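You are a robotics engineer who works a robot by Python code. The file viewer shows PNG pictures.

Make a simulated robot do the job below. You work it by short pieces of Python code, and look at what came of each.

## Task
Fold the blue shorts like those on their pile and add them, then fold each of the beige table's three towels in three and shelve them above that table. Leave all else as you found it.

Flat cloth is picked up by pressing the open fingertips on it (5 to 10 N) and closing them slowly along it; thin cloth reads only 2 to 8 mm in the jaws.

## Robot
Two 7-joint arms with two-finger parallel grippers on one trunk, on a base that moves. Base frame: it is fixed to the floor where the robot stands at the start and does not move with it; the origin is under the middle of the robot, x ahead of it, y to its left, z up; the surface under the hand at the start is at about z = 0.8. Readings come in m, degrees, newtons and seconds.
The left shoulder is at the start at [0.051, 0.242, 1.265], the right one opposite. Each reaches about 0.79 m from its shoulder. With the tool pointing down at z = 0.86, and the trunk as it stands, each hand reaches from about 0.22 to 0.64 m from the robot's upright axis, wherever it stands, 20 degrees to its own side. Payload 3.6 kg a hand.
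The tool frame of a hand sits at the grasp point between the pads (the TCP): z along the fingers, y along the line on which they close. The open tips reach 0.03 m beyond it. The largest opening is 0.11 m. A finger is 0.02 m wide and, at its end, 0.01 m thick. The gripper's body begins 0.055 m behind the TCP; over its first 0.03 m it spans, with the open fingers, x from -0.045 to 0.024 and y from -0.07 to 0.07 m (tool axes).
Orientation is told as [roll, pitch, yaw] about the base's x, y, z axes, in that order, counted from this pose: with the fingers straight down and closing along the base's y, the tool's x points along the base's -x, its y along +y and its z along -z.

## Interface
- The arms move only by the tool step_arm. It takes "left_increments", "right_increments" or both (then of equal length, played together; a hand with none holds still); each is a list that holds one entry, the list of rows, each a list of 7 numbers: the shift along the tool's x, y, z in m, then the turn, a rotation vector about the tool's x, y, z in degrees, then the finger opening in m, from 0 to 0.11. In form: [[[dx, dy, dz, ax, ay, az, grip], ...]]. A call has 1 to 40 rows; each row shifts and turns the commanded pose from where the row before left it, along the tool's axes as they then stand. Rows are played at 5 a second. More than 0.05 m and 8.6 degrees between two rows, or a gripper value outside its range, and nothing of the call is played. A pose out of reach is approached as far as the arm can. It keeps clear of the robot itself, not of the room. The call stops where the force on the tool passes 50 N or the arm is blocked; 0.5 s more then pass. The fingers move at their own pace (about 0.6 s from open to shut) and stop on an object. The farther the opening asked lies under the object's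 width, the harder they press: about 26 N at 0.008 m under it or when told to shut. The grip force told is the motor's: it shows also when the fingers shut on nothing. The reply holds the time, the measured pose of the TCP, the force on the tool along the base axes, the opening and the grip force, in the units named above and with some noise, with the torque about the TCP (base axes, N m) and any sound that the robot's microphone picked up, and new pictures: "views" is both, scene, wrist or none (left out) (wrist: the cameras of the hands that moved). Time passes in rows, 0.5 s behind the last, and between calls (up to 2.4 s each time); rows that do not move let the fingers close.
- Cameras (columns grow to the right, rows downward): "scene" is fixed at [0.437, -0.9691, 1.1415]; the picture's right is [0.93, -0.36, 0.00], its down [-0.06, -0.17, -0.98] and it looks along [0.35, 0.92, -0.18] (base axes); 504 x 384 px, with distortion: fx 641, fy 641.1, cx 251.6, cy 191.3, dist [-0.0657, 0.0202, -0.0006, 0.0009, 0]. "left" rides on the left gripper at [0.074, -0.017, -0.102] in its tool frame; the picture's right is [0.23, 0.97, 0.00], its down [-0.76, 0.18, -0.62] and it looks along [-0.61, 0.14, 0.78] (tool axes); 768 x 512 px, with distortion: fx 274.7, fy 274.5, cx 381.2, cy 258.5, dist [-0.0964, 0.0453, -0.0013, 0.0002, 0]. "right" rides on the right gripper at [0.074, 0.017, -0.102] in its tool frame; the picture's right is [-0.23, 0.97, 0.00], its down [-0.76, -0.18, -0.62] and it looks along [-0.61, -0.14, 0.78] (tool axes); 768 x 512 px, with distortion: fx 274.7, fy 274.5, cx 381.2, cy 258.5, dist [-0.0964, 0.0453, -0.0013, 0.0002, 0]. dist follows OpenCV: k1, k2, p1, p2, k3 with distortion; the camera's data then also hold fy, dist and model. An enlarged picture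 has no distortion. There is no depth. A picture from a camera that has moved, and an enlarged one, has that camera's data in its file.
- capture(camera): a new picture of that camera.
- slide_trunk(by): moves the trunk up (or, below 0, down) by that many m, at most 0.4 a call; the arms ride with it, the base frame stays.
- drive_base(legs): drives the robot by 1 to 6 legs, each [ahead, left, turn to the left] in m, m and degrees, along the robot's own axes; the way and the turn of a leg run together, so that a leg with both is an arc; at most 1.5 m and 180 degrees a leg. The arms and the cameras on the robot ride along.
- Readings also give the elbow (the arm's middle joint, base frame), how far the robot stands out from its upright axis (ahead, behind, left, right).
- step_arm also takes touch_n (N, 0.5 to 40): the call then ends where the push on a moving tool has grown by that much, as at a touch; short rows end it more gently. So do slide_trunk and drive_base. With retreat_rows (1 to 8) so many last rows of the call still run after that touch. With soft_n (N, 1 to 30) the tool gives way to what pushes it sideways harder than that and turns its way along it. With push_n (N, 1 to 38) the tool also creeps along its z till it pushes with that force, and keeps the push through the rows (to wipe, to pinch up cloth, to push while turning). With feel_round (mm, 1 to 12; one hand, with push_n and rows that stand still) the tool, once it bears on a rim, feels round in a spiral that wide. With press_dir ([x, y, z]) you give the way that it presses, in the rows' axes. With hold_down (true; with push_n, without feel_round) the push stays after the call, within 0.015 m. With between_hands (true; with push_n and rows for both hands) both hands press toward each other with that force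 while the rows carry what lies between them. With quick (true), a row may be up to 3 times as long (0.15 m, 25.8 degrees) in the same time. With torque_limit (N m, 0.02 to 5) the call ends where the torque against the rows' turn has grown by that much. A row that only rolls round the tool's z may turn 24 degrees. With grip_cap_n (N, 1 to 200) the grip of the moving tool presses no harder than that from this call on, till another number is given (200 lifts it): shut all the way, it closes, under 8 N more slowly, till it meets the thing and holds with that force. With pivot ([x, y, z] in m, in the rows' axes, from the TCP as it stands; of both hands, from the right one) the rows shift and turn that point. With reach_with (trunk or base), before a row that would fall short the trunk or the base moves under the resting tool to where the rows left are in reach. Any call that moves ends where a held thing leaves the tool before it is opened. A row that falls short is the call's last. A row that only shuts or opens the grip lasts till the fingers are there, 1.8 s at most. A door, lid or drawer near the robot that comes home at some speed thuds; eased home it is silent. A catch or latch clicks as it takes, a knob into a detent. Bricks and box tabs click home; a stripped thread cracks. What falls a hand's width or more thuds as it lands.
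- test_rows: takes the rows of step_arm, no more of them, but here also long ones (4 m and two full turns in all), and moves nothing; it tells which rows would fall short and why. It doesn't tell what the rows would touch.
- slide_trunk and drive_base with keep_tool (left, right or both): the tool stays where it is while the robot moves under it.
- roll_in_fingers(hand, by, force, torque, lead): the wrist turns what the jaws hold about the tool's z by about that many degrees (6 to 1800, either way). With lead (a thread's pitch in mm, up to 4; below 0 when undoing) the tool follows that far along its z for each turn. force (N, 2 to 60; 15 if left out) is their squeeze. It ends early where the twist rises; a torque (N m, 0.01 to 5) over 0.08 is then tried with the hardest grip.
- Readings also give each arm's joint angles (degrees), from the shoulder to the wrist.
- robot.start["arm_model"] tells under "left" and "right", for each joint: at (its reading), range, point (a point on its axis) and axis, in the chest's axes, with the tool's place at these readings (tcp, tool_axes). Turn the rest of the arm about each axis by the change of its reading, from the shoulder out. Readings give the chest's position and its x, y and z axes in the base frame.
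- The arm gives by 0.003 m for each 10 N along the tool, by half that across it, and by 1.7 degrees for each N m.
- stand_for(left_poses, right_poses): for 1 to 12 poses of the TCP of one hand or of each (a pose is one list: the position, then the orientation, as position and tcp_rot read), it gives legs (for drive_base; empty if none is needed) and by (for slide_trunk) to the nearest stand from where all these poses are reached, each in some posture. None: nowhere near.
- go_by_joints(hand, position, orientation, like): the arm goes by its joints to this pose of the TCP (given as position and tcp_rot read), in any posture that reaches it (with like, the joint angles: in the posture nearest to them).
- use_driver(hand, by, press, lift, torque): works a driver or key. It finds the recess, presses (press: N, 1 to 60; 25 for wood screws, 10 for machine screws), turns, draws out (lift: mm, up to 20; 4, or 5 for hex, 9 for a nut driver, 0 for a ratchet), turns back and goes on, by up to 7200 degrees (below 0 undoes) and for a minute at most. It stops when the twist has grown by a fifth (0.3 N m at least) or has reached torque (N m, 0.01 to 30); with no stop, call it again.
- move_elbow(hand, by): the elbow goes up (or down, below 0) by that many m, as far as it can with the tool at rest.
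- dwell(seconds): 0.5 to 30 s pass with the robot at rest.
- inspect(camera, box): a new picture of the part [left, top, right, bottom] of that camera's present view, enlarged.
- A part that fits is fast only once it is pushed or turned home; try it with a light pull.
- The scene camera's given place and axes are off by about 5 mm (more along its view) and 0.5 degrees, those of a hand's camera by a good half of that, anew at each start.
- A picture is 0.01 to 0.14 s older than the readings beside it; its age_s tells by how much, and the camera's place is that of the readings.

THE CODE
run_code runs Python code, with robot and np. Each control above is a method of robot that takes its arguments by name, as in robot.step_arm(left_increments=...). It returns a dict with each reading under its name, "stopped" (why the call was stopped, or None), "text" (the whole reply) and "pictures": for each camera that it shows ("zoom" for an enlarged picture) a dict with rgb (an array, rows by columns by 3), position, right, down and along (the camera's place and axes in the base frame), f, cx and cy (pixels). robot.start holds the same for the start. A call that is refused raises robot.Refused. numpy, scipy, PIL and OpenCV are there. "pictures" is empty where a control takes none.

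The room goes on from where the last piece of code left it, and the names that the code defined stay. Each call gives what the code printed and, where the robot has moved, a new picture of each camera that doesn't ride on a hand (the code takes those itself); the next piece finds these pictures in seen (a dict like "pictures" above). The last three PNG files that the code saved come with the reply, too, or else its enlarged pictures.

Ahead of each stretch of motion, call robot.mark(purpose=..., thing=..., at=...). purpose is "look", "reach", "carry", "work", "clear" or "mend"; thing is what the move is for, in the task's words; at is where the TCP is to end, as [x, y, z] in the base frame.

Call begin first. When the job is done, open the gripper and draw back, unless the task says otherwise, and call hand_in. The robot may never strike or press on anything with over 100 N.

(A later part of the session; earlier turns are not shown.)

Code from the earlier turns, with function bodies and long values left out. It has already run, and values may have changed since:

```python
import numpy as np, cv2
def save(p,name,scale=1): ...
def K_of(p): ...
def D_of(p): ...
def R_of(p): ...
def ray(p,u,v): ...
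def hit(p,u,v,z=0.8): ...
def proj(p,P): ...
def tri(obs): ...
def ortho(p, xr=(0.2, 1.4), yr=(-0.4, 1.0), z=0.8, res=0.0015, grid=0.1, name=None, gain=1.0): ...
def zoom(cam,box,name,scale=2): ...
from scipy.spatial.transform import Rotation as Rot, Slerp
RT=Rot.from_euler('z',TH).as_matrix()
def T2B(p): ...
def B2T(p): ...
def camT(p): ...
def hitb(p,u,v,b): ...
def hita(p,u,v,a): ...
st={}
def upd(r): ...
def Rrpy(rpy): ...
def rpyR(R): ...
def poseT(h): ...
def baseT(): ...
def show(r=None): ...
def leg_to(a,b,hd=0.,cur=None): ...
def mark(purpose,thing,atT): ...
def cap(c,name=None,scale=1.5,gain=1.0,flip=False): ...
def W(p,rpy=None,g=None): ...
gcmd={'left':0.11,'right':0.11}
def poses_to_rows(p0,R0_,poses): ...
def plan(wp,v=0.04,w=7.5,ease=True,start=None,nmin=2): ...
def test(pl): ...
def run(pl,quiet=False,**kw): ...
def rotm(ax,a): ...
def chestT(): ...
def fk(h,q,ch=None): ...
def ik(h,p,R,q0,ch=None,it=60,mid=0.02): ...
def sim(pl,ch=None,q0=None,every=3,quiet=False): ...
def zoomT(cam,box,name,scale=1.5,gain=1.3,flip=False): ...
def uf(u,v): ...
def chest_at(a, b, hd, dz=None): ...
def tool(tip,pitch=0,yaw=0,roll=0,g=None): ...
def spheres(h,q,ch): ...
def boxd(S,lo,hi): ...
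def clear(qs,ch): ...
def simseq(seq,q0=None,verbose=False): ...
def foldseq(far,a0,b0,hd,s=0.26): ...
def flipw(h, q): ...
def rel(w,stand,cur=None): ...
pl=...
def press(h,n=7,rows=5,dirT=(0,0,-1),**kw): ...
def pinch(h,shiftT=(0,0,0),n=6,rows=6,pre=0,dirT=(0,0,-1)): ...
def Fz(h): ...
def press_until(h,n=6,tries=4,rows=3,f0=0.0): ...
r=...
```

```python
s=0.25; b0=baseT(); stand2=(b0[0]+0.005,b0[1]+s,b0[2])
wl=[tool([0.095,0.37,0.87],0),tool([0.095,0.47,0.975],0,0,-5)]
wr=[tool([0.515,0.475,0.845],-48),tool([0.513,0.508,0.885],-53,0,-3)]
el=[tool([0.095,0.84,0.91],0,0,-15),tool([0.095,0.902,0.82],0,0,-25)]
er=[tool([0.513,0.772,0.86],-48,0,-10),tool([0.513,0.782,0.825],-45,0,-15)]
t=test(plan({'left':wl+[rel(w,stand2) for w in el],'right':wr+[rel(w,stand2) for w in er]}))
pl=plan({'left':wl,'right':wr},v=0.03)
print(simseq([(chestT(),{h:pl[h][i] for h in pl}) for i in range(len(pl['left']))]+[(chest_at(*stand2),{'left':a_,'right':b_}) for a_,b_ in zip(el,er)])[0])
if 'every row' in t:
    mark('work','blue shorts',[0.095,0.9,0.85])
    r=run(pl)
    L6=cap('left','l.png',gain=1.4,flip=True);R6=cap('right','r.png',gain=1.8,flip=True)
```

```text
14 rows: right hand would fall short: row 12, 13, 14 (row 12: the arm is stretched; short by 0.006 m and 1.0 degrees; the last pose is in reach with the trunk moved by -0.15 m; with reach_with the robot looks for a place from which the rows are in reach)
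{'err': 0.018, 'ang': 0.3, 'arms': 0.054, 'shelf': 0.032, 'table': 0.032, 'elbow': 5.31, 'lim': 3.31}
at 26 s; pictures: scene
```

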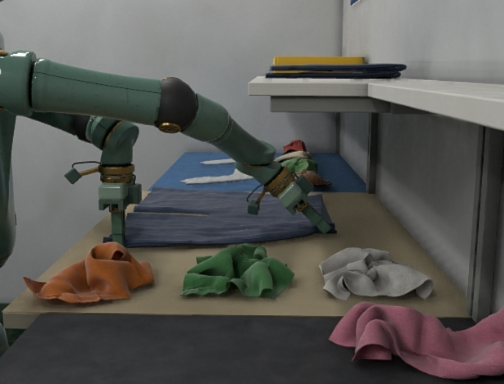

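```python
s=0.26; b0=baseT(); stand2=(b0[0]+0.016,b0[1]+s,b0[2])
wl=[tool([0.093,0.37,0.87],0),tool([0.087,0.47,0.975],0,0,-5)]
wr=[tool([0.512,0.475,0.845],-48),tool([0.503,0.503,0.88],-53,0,0)]
el=[tool([0.097,0.84,0.91],0,0,-15),tool([0.095,0.902,0.82],0,0,-25)]
er=[tool([0.513,0.775,0.86],-50,0,-4),tool([0.513,0.782,0.825],-47,0,-8)]
t=test(plan({'left':wl+[rel(w,stand2) for w in el],'right':wr+[rel(w,stand2) for w in er]}))
pl=plan({'left':wl,'right':wr},v=0.03)
if 'every row' in t:
    mark('work','blue shorts',[0.095,0.9,0.85])
    r=run(pl)
    L6=cap('left','l.png',gain=1.4,flip=True);R6=cap('right','r.png',gain=1.8,flip=True)
```

```text
14 rows: every row is in reach
left [0.0875 0.4743 1.0035] [-4.9  0.   0.2] gap 0.0029 F [ 0.8 -0.  -0.8] gf 8.4 elb [-0.04  0.74  1.13] q [ 100    6  -78  103  135 -121  110]
right [0.48   0.5051 0.8955] [ -0.1 -52.9   0.2] gap 0.0041 F [ 0.1  0.1 -0.1] gf 25.8 elb [0.21 0.26 1.12] q [ 102   15 -119   60 -153   71 -100]
base [-0.284  0.327 28.8  ] out [0.78, 0.3, 0.31, 0.38] chest [-0.216  0.365  1.135] pitch 11.4 trunk [-0.25, 0.513] t 28.7
  > left joints allow a turn about the tool's z of: [310.0, -110.0]
  > right joints allow a turn about the tool's z of: [280.0, -80.0]
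at 29 s; pictures: scene, l.png, r.png
```

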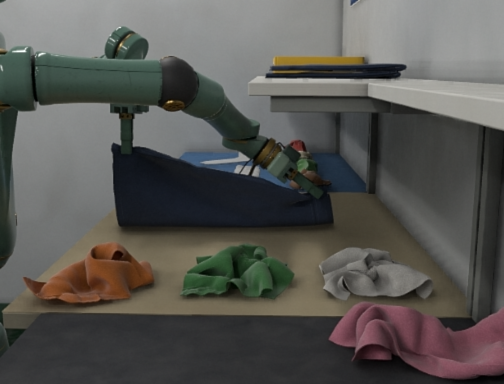

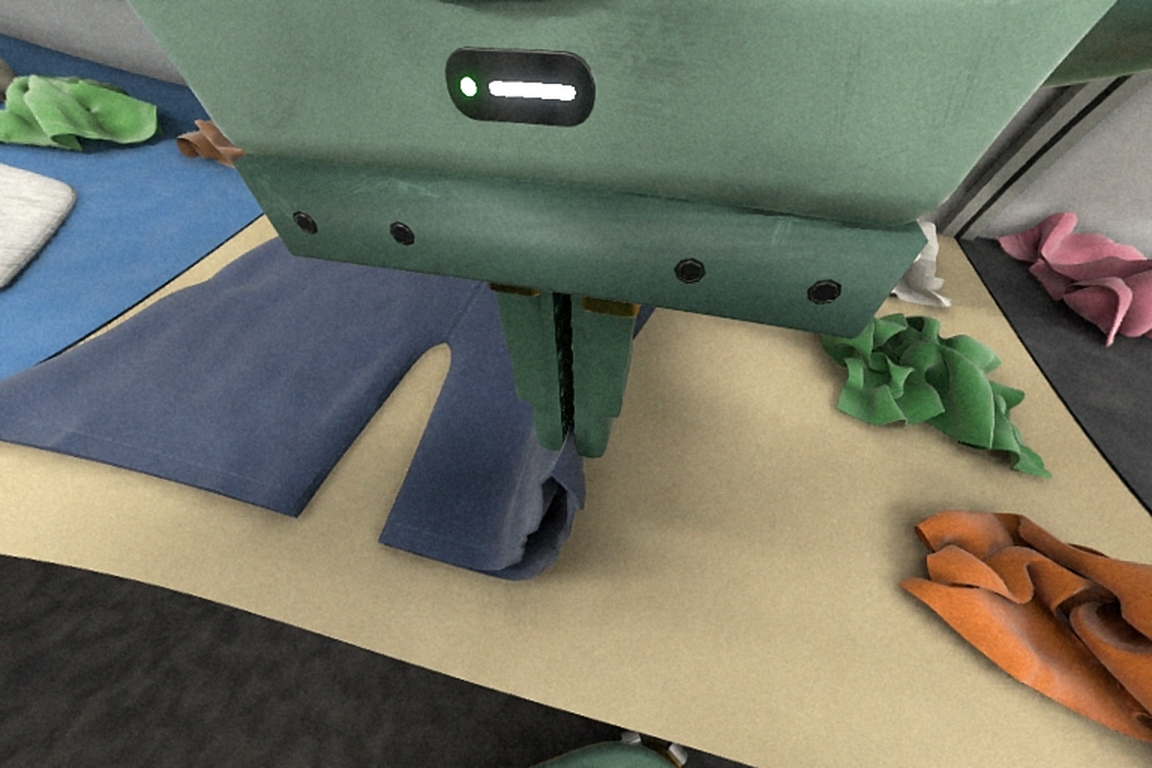

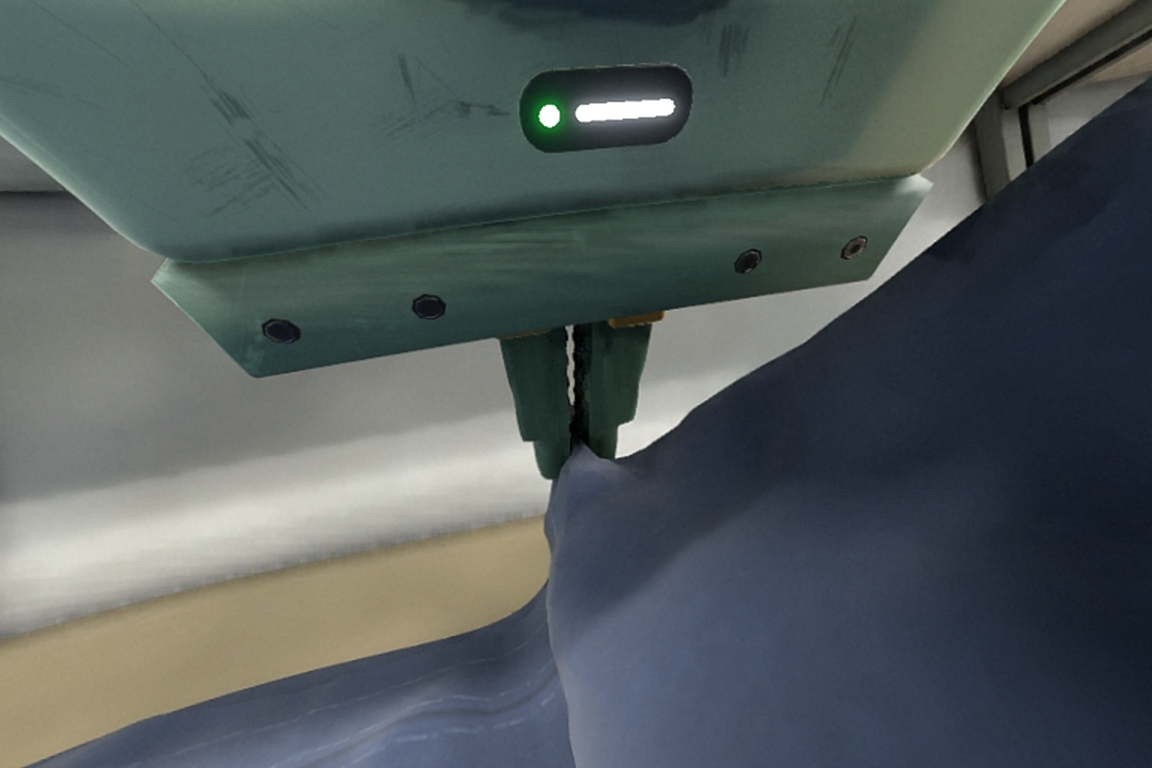

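```python
r=upd(robot.drive_base(legs=[leg_to(*stand2)])); show(r)
L6=cap('left','l.png',gain=1.4,flip=True);R6=cap('right','r.png',gain=1.8,flip=True)
```

```text
left [0.1017 0.7287 1.0031] [-4.8  0.1  0.7] gap 0.0029 F [ 0.5  0.1 -0.5] gf 8.6 elb [-0.03  0.99  1.13] q [ 100    6  -78  103  135 -121  110]
right [0.4937 0.7623 0.895 ] [ -0.1 -52.8   0.6] gap 0.0041 F [-0.8 -0.2 -0.4] gf 26.0 elb [0.23 0.52 1.12] q [ 102   15 -119   60 -153   71 -100]
base [-0.263  0.582 29.2  ] out [0.78, 0.32, 0.31, 0.38] chest [-0.202  0.617  1.135] pitch 11.4 trunk [-0.249, 0.514] t 32.2
at 32 s; pictures: scene, l.png, r.png
```

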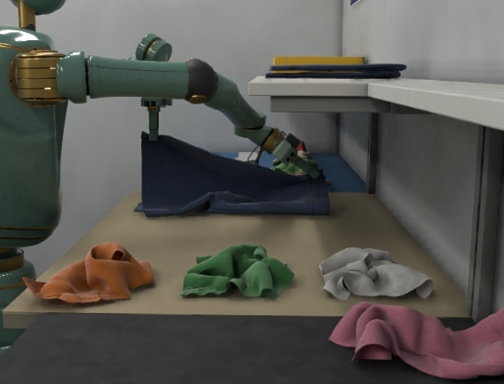

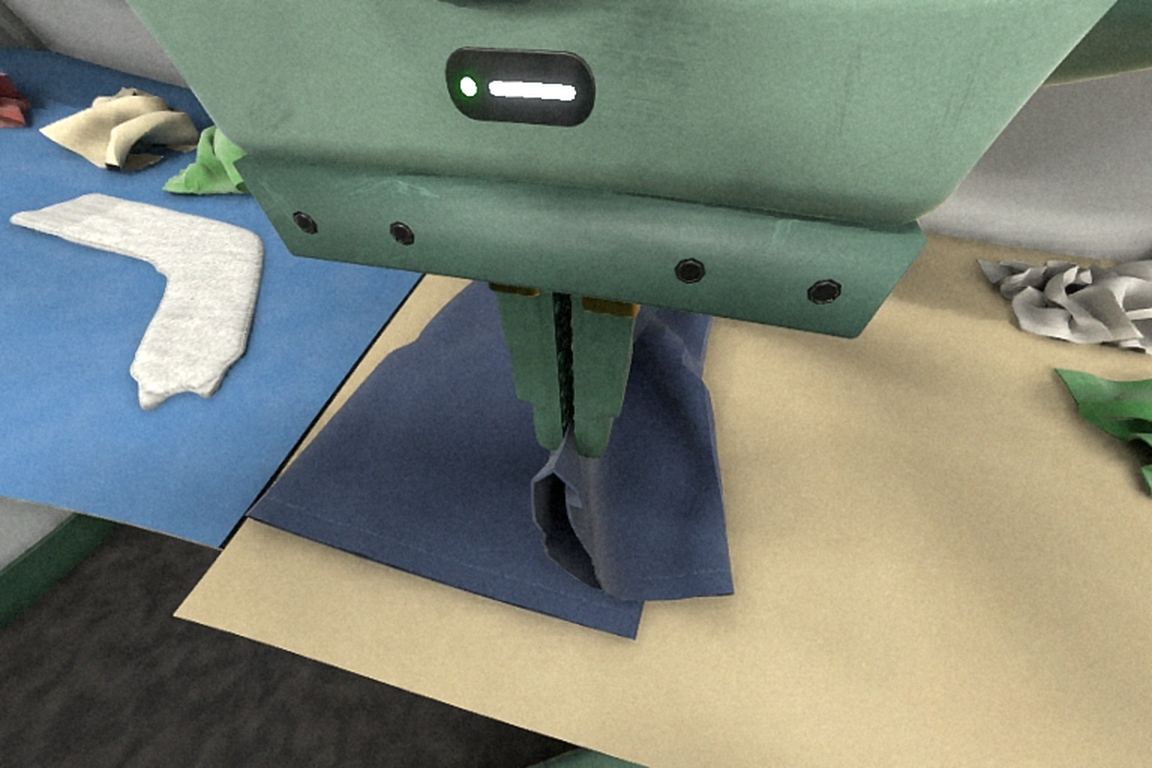

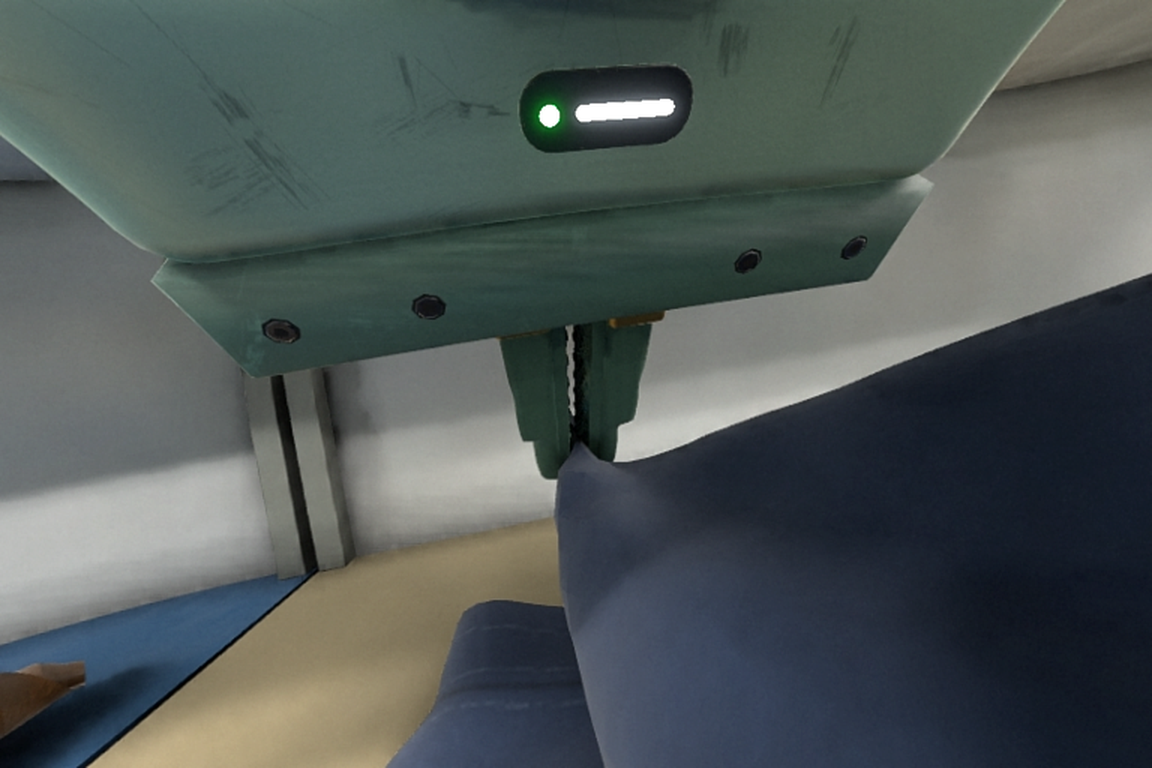

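```python
print('lower hem corner',np.round(hit(L6,*uf(246,516),0.803),3),'inner',np.round(hit(L6,*uf(636,639),0.803),3),'upper inner',np.round(hit(L6,*uf(733,594),0.803),3))
print('waist corner',np.round(hit(R6,*uf(470,604),0.808),3),np.round(hit(R6,*uf(436,700),0.805),3))
el=[tool([0.095,0.85,0.915],0,0,-15),tool([0.093,0.908,0.818],0,0,-28)]
er=[tool([0.515,0.775,0.86],-50,0,-4),tool([0.516,0.786,0.824],-47,0,-10)]
pl=plan({'left':el,'right':er},v=0.028); t=test(pl)
if 'every row' in t:
    r=run(pl)
    L7=cap('left','l.png',gain=1.4,flip=True);R7=cap('right','r.png',gain=1.8,flip=True)
```

```text
lower hem corner [0.068 0.952 0.803] inner [0.066 0.665 0.803] upper inner [0.109 0.602 0.803]
waist corner [0.561 0.821 0.808] [0.506 0.825 0.805]
12 rows: every row is in reach
left [0.0925 0.9215 0.8451] [-27.7   0.   -0.1] gap 0.0029 F [ 1.  -0.7  0.2] gf 8.5 elb [-0.18  1.08  0.97] q [  62   34  -56   95  121 -112   58]
right [0.4931 0.7897 0.8441] [-14.7 -46.2  10.5] gap 0.0041 F [-0.6 -0.   0.5] gf 26.1 elb [0.18 0.6  1.06] q [  91   -3 -117   24 -141   68 -123]
base [-0.263  0.582 29.2  ] out [0.79, 0.32, 0.47, 0.3] chest [-0.201  0.618  1.135] pitch 11.5 trunk [-0.249, 0.514] t 35.7
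  > left joints allow a turn about the tool's z of: [260.0, -160.0]
  > right joints allow a turn about the tool's z of: [300.0, -50.0]
at 36 s; pictures: scene, l.png, r.png
```

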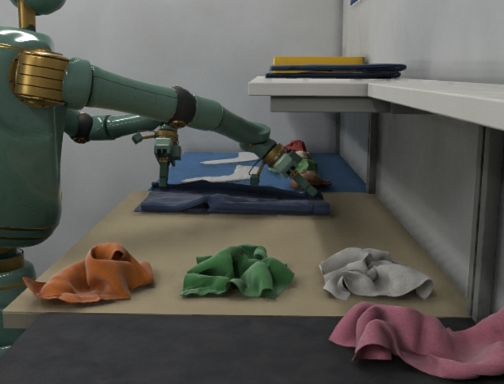

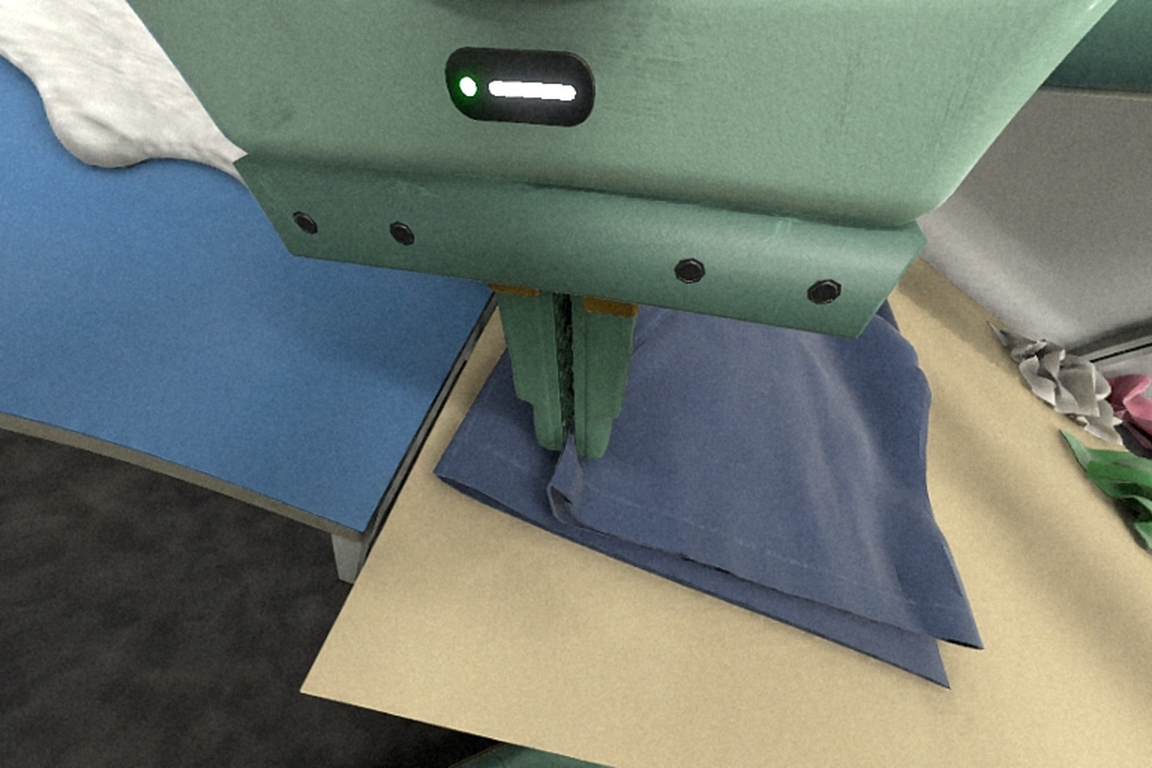

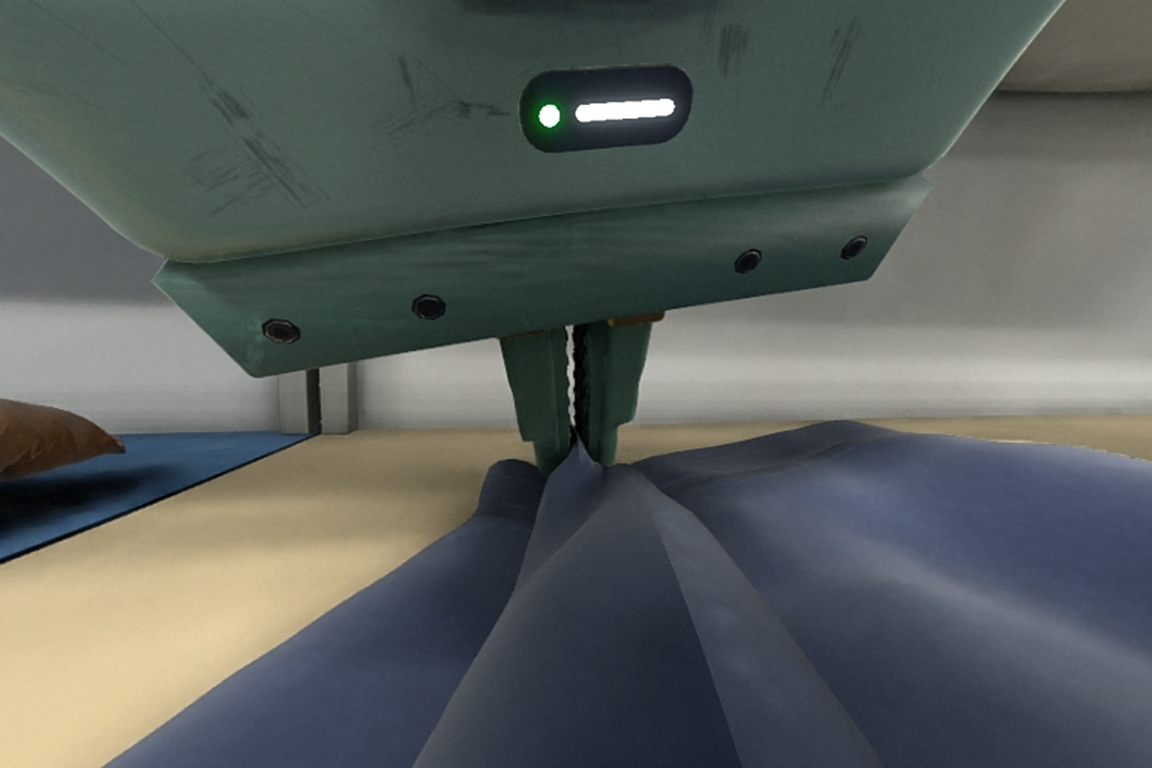

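```python
ortho(L7,xr=(-0.02,0.5),yr=(0.5,1.0),z=0.807,res=0.0006,gain=1.5,name='o.png',grid=0.05)
print('lower corner',np.round(hit(L7,*uf(435,473),0.803),3),'lower inner',np.round(hit(L7,*uf(950,688),0.802),3),'upper inner',np.round(hit(L7,*uf(983,648),0.806),3))
print('waist low',np.round(hit(R7,*uf(476,515),0.803),3))
z=zoomT('scene',[125,150,345,240],'z1.png',scale=2,gain=1.6)
```

```text
lower corner [0.068 0.949 0.803] lower inner [0.065 0.672 0.802] upper inner [0.091 0.636 0.806]
waist low [0.505 0.822 0.803]
at 36 s; pictures: o.png, z1.png
```

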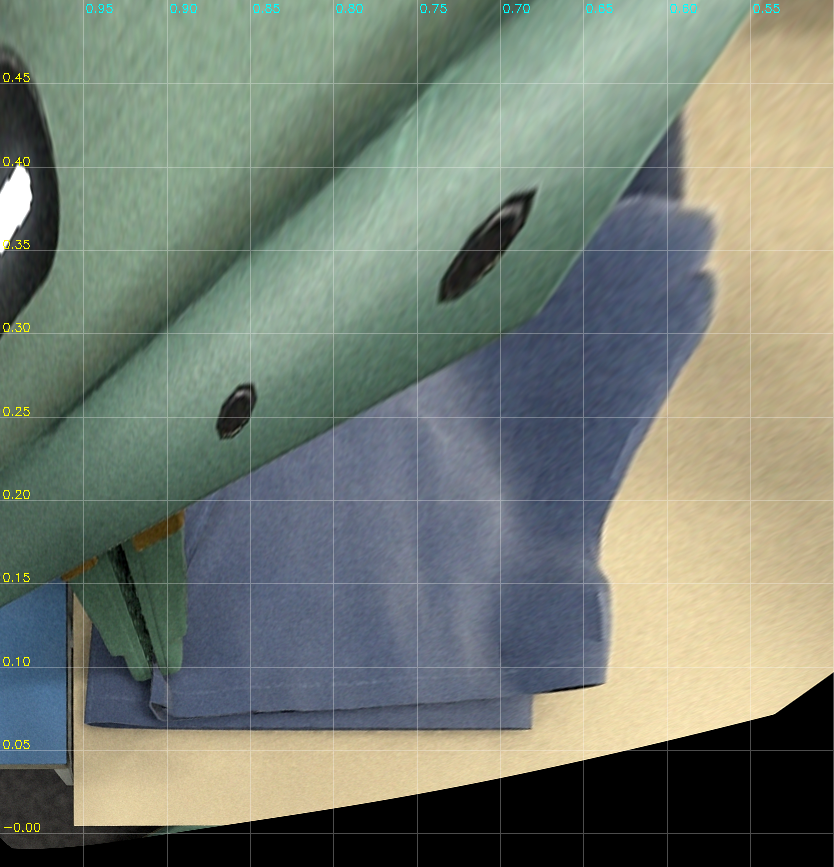

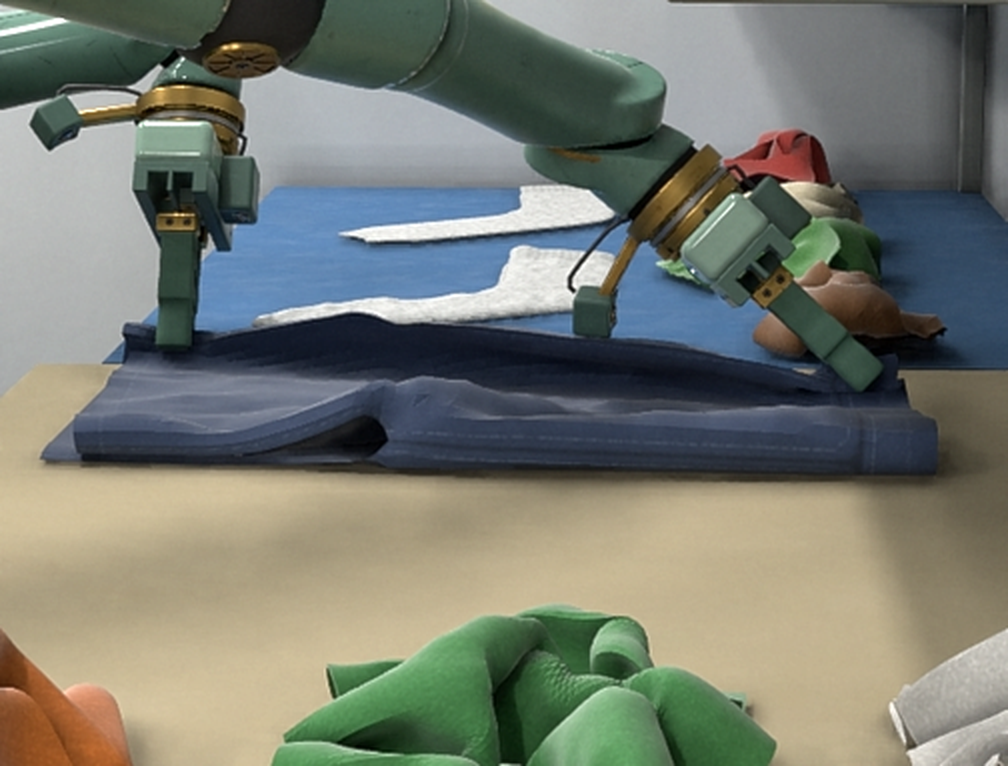

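```python
el=[tool([0.089,0.926,0.816],0,0,-32,0.0)]
er=[tool([0.513,0.793,0.822],-47,0,-10,0.0)]
pl=plan({'left':el,'right':er},v=0.012); test(pl); r=run(pl,quiet=True)
mark('clear','blue shorts',[0.13,0.95,0.96])
el=[tool([0.089,0.93,0.82],0,0,-30,0.028),tool([0.089,0.975,0.828],0,0,-22,0.03),tool([0.11,0.98,0.88],0,0,-10,0.05),tool([0.15,0.96,0.96],-10,10,0,0.06)]
er=[tool([0.511,0.795,0.824],-47,0,-8,0.028),tool([0.49,0.835,0.832],-47,8,-3,0.03),tool([0.45,0.84,0.87],-46,15,0,0.05),tool([0.41,0.82,0.91],-45,22,0,0.06)]
pl=plan({'left':el,'right':er},v=0.022); t=test(pl)
if 'every row' in t:
    r=run(pl)
    L7=cap('left','l.png',gain=1.4,flip=True);R7=cap('right','r.png',gain=1.8,flip=True)
    z=zoomT('scene',[125,150,345,240],'z1.png',scale=2,gain=1.6)
```

```text
4 rows: every row is in reach
11 rows: every row is in reach
left [0.1455 0.9591 0.99  ] [-0.1 -9.6 10. ] gap 0.0589 F [-0.2  0.2 -0.5] gf 0.0 elb [-0.13  1.09  1.09] q [  91   30  -67   99  121 -127   89]
right [0.3912 0.8119 0.9309] [  0.5 -45.1  21.6] gap 0.0592 F [-0.7  0.3  0.3] gf 0.1 elb [0.24 0.49 1.17] q [ 111   20 -117   84 -147   69 -108]
base [-0.263  0.582 29.2  ] out [0.72, 0.32, 0.45, 0.4] chest [-0.202  0.617  1.135] pitch 11.4 trunk [-0.249, 0.514] t 39.7
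  > left joints allow a turn about the tool's z of: [280.0, -90.0]
  > right joints allow a turn about the tool's z of: [290.0, -80.0]
at 40 s; pictures: scene, l.png, r.png, z1.png
```

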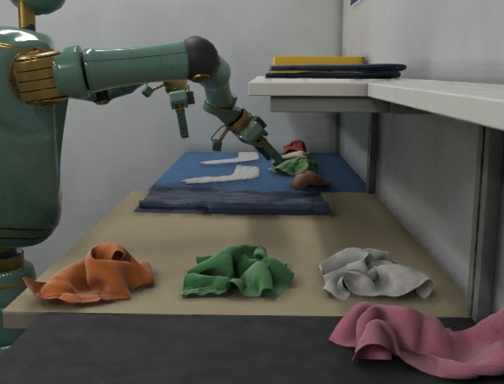

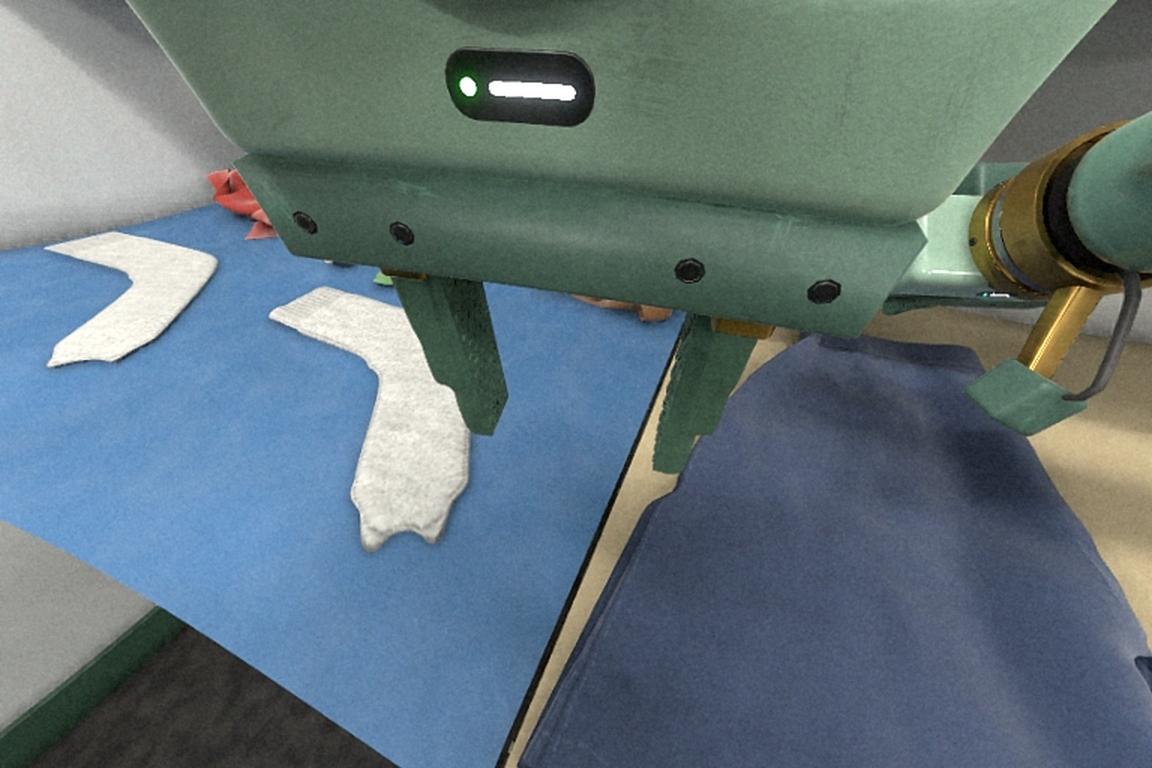

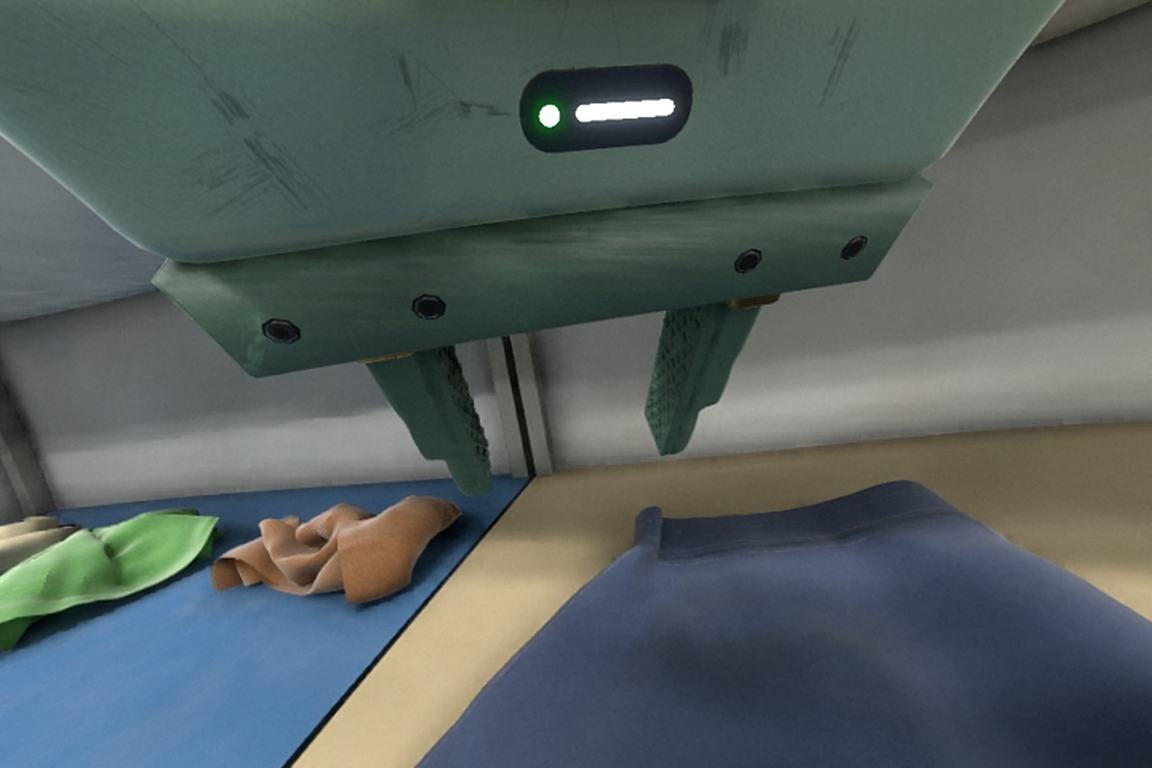

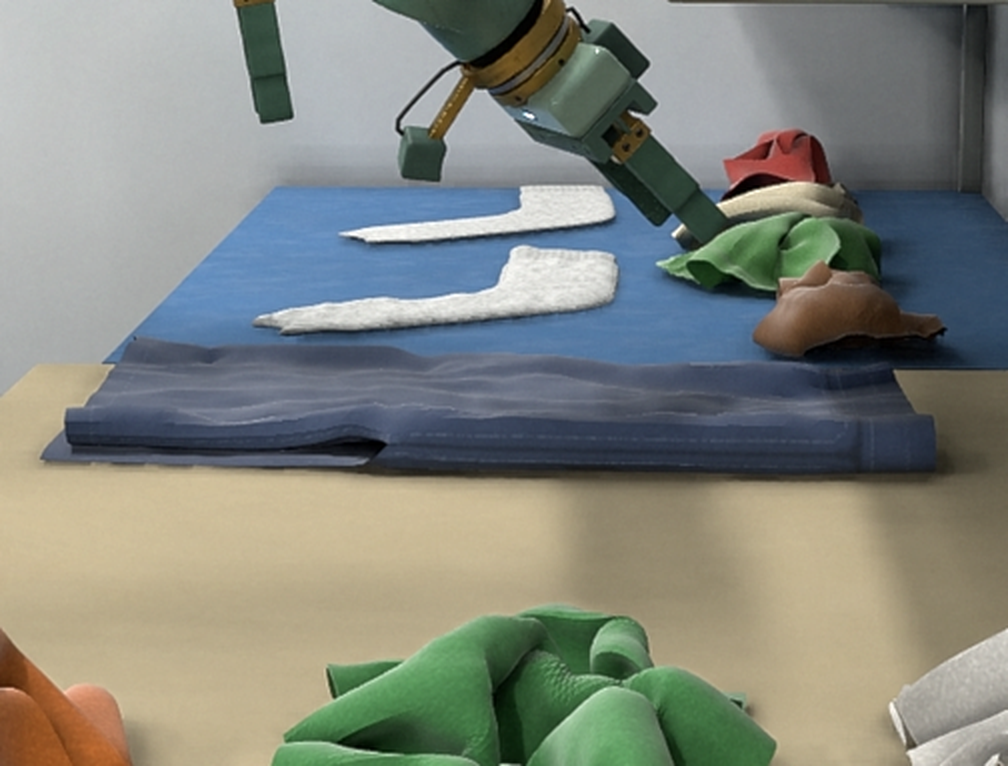

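```python
def toolq(tip,tilt=0,yaw=0,roll=0,swing=0,g=None):
    """spin 'yaw' about the vertical first, then tilt forward (deg), then roll about depth axis, then swing about the vertical"""
    R=Rot.from_euler('z',swing,degrees=True).as_matrix()@Rot.from_euler('x',roll,degrees=True).as_matrix()@Rot.from_euler('y',-tilt,degrees=True).as_matrix()@Rrpy([0,0,yaw])
    return (np.asarray(tip,float)-0.03*R[:,2],R,g)
c1=chest_at(-0.33,0.77,0);c2=chest_at(-0.26,0.74,0);c3=chest_at(-0.26,0.74,0,0.03);c4=chest_at(-0.19,0.49,0,0.03)
def both(a,z,bl,br,tilt=0,roll=0,swing=0,g=None,yl=-90,yr=90): return {'left':toolq([a,bl,z],tilt,yl,-roll,-swing,g),'right':toolq([a,br,z],tilt,yr,roll,swing,g)}
seq=[(c1,both(0.15,0.92,0.90,0.72,yl=-45,yr=45)),(c1,both(0.085,0.9,0.90,0.72)),(c1,both(0.085,0.805,0.90,0.72)),(c1,both(-0.055,0.81,0.90,0.72)),
     (c2,both(0.2,0.87,0.82,0.66)),(c2,both(0.375,0.805,0.795,0.665)),(c2,both(0.25,0.92,0.795,0.665,15)),(c2,both(0.2,1.1,0.795,0.665,45)),(c2,both(0.22,1.3,0.795,0.665,70)),
     (c3,both(0.22,1.46,0.795,0.665,80)),(c4,both(0.3,1.6,0.548,0.418,90)),(c4,both(0.45,1.6,0.548,0.418,90)),(c4,both(0.60,1.42,0.548,0.418,90)),(c4,both(0.52,1.26,0.548,0.418,75)),(c4,both(0.43,1.18,0.548,0.418,55))]
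print(simseq(seq,verbose=True)[0])
```

```text
left [0.15 0.9  0.95] [  88   32  -72  106  129 -130   73] e 0.000 elb [0.03 1.16 1.08]
right [0.15 0.72 0.95] [ 131   13 -125  101  -85   71 -170] e 0.003 elb [0.04 0.48 1.27]
     {'arms': 0.062, 'shelf': 0.157, 'table': 0.196}
left [0.085 0.9   0.93 ] [  82   36  -70  121  129 -133   41] e 0.000 elb [0.02 1.17 1.05]
right [0.085 0.72  0.93 ] [ 150    1 -144  123  -87   31 -170] e 0.018 elb [-0.02  0.54  1.35]
     {'arms': 0.106, 'shelf': 0.217, 'table': 0.165}
left [0.085 0.9   0.835] [  65   34  -69  118  108 -128   30] e 0.000 elb [-0.02  1.17  0.98]
right [0.085 0.72  0.835] [ 136   -9 -145  116  -87   23 -170] e 0.042 elb [0.02 0.59 1.29]
     {'arms': 0.063, 'shelf': 0.234, 'table': 0.082}
left [-0.055  0.9    0.84 ] [  68   37  -86  142  106 -125   55] e 0.008 elb [-0.02  1.18  0.99]
right [-0.055  0.72   0.84 ] [ 138  -13 -139  135 -108   29 -140] e 0.000 elb [0.01 0.62 1.29]
     {'arms': 0.083, 'shelf': 0.326, 'table': 0.083}
left [0.2  0.82 0.9 ] [  83   25  -76  106  119 -125   31] e 0.000 elb [0.11 1.09 1.05]
right [0.2  0.66 0.9 ] [ 139    3 -145  122  -99   34 -170] e 0.043 elb [0.09 0.5  1.31]
     {'arms': 0.079, 'shelf': 0.108, 'table': 0.116}
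left [0.375 0.795 0.835] [  82   -3  -63   37   92 -110  -19] e 0.000 elb [0.13 0.94 1.04]
right [0.375 0.665 0.835] [ 120    6 -145   95 -114   35 -170] e 0.079 elb [0.13 0.49 1.21]
     {'arms': 0.075, 'shelf': 0.035, 'table': 0.039}
left [0.242 0.795 0.949] [  86   21  -72  106  110 -128   34] e 0.000 elb [0.12 1.07 1.06]
right [0.242 0.665 0.949] [ 147    2 -145  119 -102   36 -170] e 0.029 elb [0.07 0.5  1.34]
     {'arms': 0.045, 'shelf': 0.085, 'table': 0.156}
left [0.179 0.795 1.121] [ 119   22  -79  129  119 -133   61] e 0.000 elb [0.11 1.08 1.23]
right [0.179 0.665 1.121] [ 168   15 -126  134 -115   64 -170] e 0.014 elb [-0.03  0.44  1.41]
     {'arms': 0.037, 'shelf': 0.169, 'table': 0.298}
left [0.192 0.795 1.31 ] [ 136   21  -72  118  115 -138   49] e 0.000 elb [0.07 1.07 1.31]
right [0.192 0.665 1.31 ] [ 168   21 -116  131 -144   85 -170] e 0.065 elb [-0.04  0.41  1.4 ]
     {'arms': 0.048, 'shelf': 0.187, 'table': 0.343}
left [0.19  0.795 1.465] [ 120   22  -74  119   91 -132   41] e 0.000 elb [0.04 1.07 1.44]
right [0.19  0.665 1.465] [ 168   16 -128  124 -142   73 -170] e 0.019 elb [-0.12  0.43  1.59]
     {'arms': 0.037, 'shelf': 0.343, 'table': 0.503}
left [0.27  0.548 1.6  ] [ 125   18  -65  102   79 -123   19] e 0.000 elb [0.1  0.8  1.47]
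right [0.27  0.418 1.6  ] [ 168   16 -128  109 -150   67 -170] e 0.049 elb [-0.05  0.18  1.59]
     {'arms': 0.048, 'shelf': 0.373, 'table': 0.496}
left [0.42  0.548 1.6  ] [119  11 -67  72  54 -88  -8] e 0.000 elb [0.13 0.77 1.44]
right [0.42  0.418 1.6  ] [ 163    2 -145   81 -131   40 -170] e 0.015 elb [-0.02  0.25  1.58]
     {'arms': 0.044, 'shelf': 0.334, 'table': 0.487}
left [0.57  0.548 1.42 ] [102   3 -79  47  27 -53  -6] e 0.000 elb [0.16 0.72 1.35]
right [0.57  0.418 1.42 ] [ 126   -4 -144   49 -144   36 -170] e 0.000 elb [0.12 0.29 1.44]
     {'arms': 0.038, 'shelf': 0.22, 'table': 0.464}
left [0.491 0.548 1.268] [ 88  16 -78  81  37 -81   6] e 0.000 elb [0.16 0.79 1.27]
right [0.491 0.418 1.268] [ 130    2 -145   83 -155   51 -159] e 0.000 elb [0.12 0.26 1.46]
     {'arms': 0.038, 'shelf': 0.089, 'table': 0.416}
left [0.405 0.548 1.197] [  82   20  -74   98   61 -103   13] e 0.000 elb [0.15 0.81 1.24]
right [0.405 0.418 1.197] [ 135    4 -144   99 -135   49 -166] e 0.000 elb [0.1  0.25 1.48]
     {'arms': 0.038, 'shelf': 0.056, 'table': 0.375}
{'err': 0.079, 'ang': 24.21, 'arms': 0.037, 'shelf': 0.035, 'table': 0.039, 'elbow': 37.184, 'lim': 2.0}
at 40 s; pictures: none, as the robot has not moved
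```

```python
stand3=(-0.33,0.77,0); c1=chest_at(*stand3)
qL=np.array(st['left_joint angles']);qR=np.array(st['right_joint angles'])
print('after drive',np.round(fk('left',qL,c1)[0],3),np.round(fk('right',qR,c1)[0],3))
tgt=toolq([0.10,0.70,0.92],0,80)
qT,e,ea,_=ik('right',tgt[0],tgt[1],[80,30,-70,118,120,-130,40],c1); print(np.round(qT),e,ea)
wL=toolq([0.10,0.93,0.92],0,-80); qL2=ik('left',wL[0],wL[1],qL,c1)[0]
for t in np.linspace(0,1,11):
    q=qR+(qT-qR)*t; P,Q,pts,_=fk('right',q,c1)
    print(round(t,1),np.round(P,2),np.round(Q[:,2],2),{k:round(float(v),3) for k,v in clear({'left':qL2,'right':q},c1).items()})
```

```text
after drive [0.21  0.901 0.99 ] [0.353 0.652 0.932]
[  92.   26.  -78.  113.  129. -125.   49.] 2.654051895808735e-08 6.65088747518374e-06
0.0 [0.35 0.65 0.93] [ 0.7  -0.09 -0.71] {'arms': 0.198, 'shelf': 0.084, 'table': 0.128}
0.1 [0.3  0.74 0.91] [ 0.47  0.31 -0.82] {'arms': 0.13, 'shelf': 0.106, 'table': 0.124}
0.2 [0.25 0.82 0.94] [ 0.28  0.68 -0.68] {'arms': 0.078, 'shelf': 0.102, 'table': 0.135}
0.3 [0.23 0.86 1.01] [ 0.24  0.89 -0.38] {'arms': 0.072, 'shelf': 0.089, 'table': 0.184}
0.4 [0.24 0.88 1.06] [ 0.38  0.92 -0.1 ] {'arms': 0.06, 'shelf': 0.078, 'table': 0.197}
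0.5 [0.27 0.86 1.09] [ 0.61  0.8  -0.01] {'arms': 0.076, 'shelf': 0.075, 'table': 0.197}
0.6 [0.29 0.82 1.07] [ 0.78  0.6  -0.15] {'arms': 0.115, 'shelf': 0.061, 'table': 0.197}
0.7 [0.28 0.79 1.03] [ 0.79  0.42 -0.44] {'arms': 0.124, 'shelf': 0.082, 'table': 0.191}
0.8 [0.24 0.76 0.98] [ 0.61  0.26 -0.74] {'arms': 0.123, 'shelf': 0.105, 'table': 0.178}
0.9 [0.17 0.73 0.95] [ 0.31  0.13 -0.94] {'arms': 0.125, 'shelf': 0.151, 'table': 0.18}
1.0 [0.1  0.7  0.95] [-0. -0. -1.] {'arms': 0.138, 'shelf': 0.196, 'table': 0.197}
at 40 s; pictures: none, as the robot has not moved
```

```python
mark('reach','blue shorts',[0.10,0.92,0.95])
r=upd(robot.drive_base(legs=[leg_to(*stand3)])); show(r)
pl=plan({'left':[toolq([0.10,0.92,0.92],0,-88,g=0.052)]}); t=test(pl)
if 'every row' in t:
    r=run(pl,quiet=True)
    def gbj(h,w,like):
        return upd(robot.go_by_joints(hand=h,position=[float(x) for x in T2B(w[0])],orientation=[float(x) for x in rpyR(RT@w[1])],like=[float(x) for x in like]))
    mark('reach','blue shorts',[0.10,0.71,0.95])
    r=gbj('right',toolq([0.10,0.71,0.92],0,88),[92,26,-78,113,129,-125,42]); show(r)
    L8=cap('left','l.png',gain=1.4,flip=True);R8=cap('right','r.png',gain=1.4,flip=True)
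```

```text
left [0.2044 0.9121 0.9894] [ -0.2  -9.6 -18.3] gap 0.0589 F [ 0.2  0.1 -0.3] gf 0.1 elb [0.03 1.16 1.09] q [  90   30  -67   99  121 -127   89]
right [0.3508 0.6658 0.9308] [  0.5 -45.   -6.7] gap 0.0592 F [-0.4  0.2  0. ] gf 0.0 elb [0.06 0.46 1.17] q [ 111   20 -117   84 -147   69 -108]
base [-0.333  0.776  1.1  ] out [0.72, 0.31, 0.45, 0.4] chest [-0.263  0.776  1.135] pitch 11.4 trunk [-0.249, 0.514] t 41.9
12 rows: every row is in reach
left [0.0999 0.92   0.9503] [ -0.1   0.1 -88.1] gap 0.0527 F [0.4 0.2 0. ] gf 0.0 elb [0.01 1.18 1.06] q [  83   36  -67  118  134 -138   41]
right [0.0996 0.7101 0.9501] [-0.2 -0.2 88.2] gap 0.0592 F [-0.2 -0.3  0.3] gf 0.0 elb [0.05 0.43 1.1 ] q [  94   26  -81  113  128 -121   40]
base [-0.333  0.776  1.1  ] out [0.5, 0.31, 0.47, 0.42] chest [-0.264  0.776  1.136] pitch 11.4 trunk [-0.249, 0.514] t 51.3
at 51 s; pictures: scene, l.png, r.png
```

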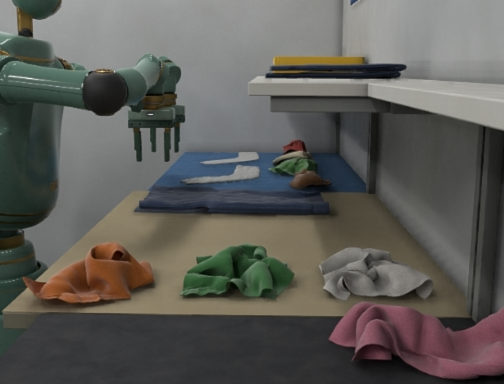

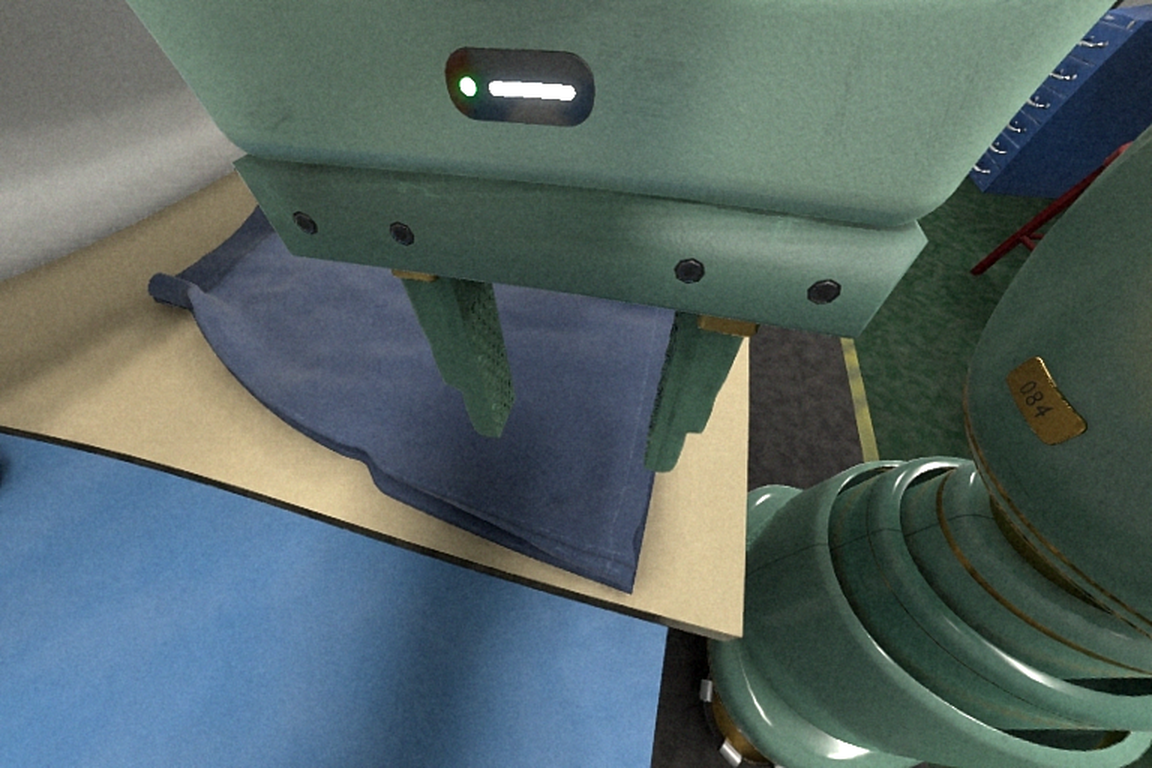

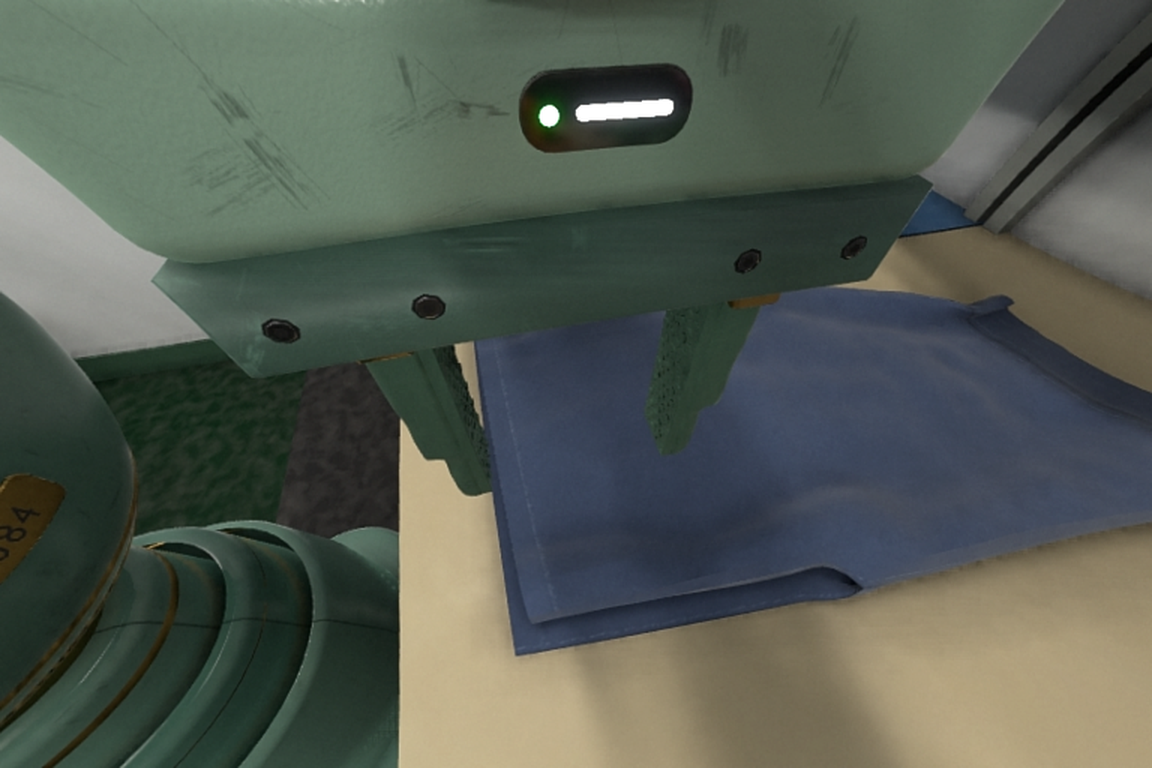

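```python
print('lower inner',np.round(hit(R8,*uf(514,655),0.802),3),'upper inner',np.round(hit(R8,*uf(531,622),0.81),3),'hem mid',np.round(hit(R8,*uf(495,510),0.803),3),'table edge',np.round(hit(R8,*uf(399,600),0.8),3))
print('outer',np.round(hit(L8,*uf(632,595),0.802),3),np.round(hit(L8,*uf(650,490),0.803),3),'table corner',np.round(hit(L8,*uf(742,637),0.8),3))
for z in(0.08,0.15,0.22):
    print(z,'pod',[np.round(hit(L8,*uf(u,v),z)[:2]-baseT()[:2],2) for u,v in[(702,690),(722,752),(770,487),(712,660)]],[np.round(hit(R8,*uf(u,v),z)[:2]-baseT()[:2],2) for u,v in[(380,527)]])
zoomT('left',[590,270,700,350],'z1.png',flip=True,gain=1.8)
zoomT('right',[40,270,150,350],'z2.png',flip=True,gain=1.8)
```

```text
lower inner [0.053 0.662 0.802] upper inner [0.065 0.674 0.81 ] hem mid [0.055 0.742 0.803] table edge [-0.006  0.704  0.8  ]
outer [0.064 0.941 0.802] [0.065 0.877 0.803] table corner [0.003 0.947 0.8  ]
0.08 pod [array([0.18, 0.15]), array([0.14, 0.23]), array([ 0.05, -0.32]), array([0.17, 0.1 ])] [array([0.04, 0.3 ])]
0.15 pod [array([0.2 , 0.16]), array([0.16, 0.23]), array([ 0.08, -0.28]), array([0.19, 0.11])] [array([0.06, 0.27])]
0.22 pod [array([0.22, 0.16]), array([0.18, 0.23]), array([ 0.1 , -0.24]), array([0.2 , 0.11])] [array([0.09, 0.24])]
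at 51 s; pictures: z1.png, z2.png
```

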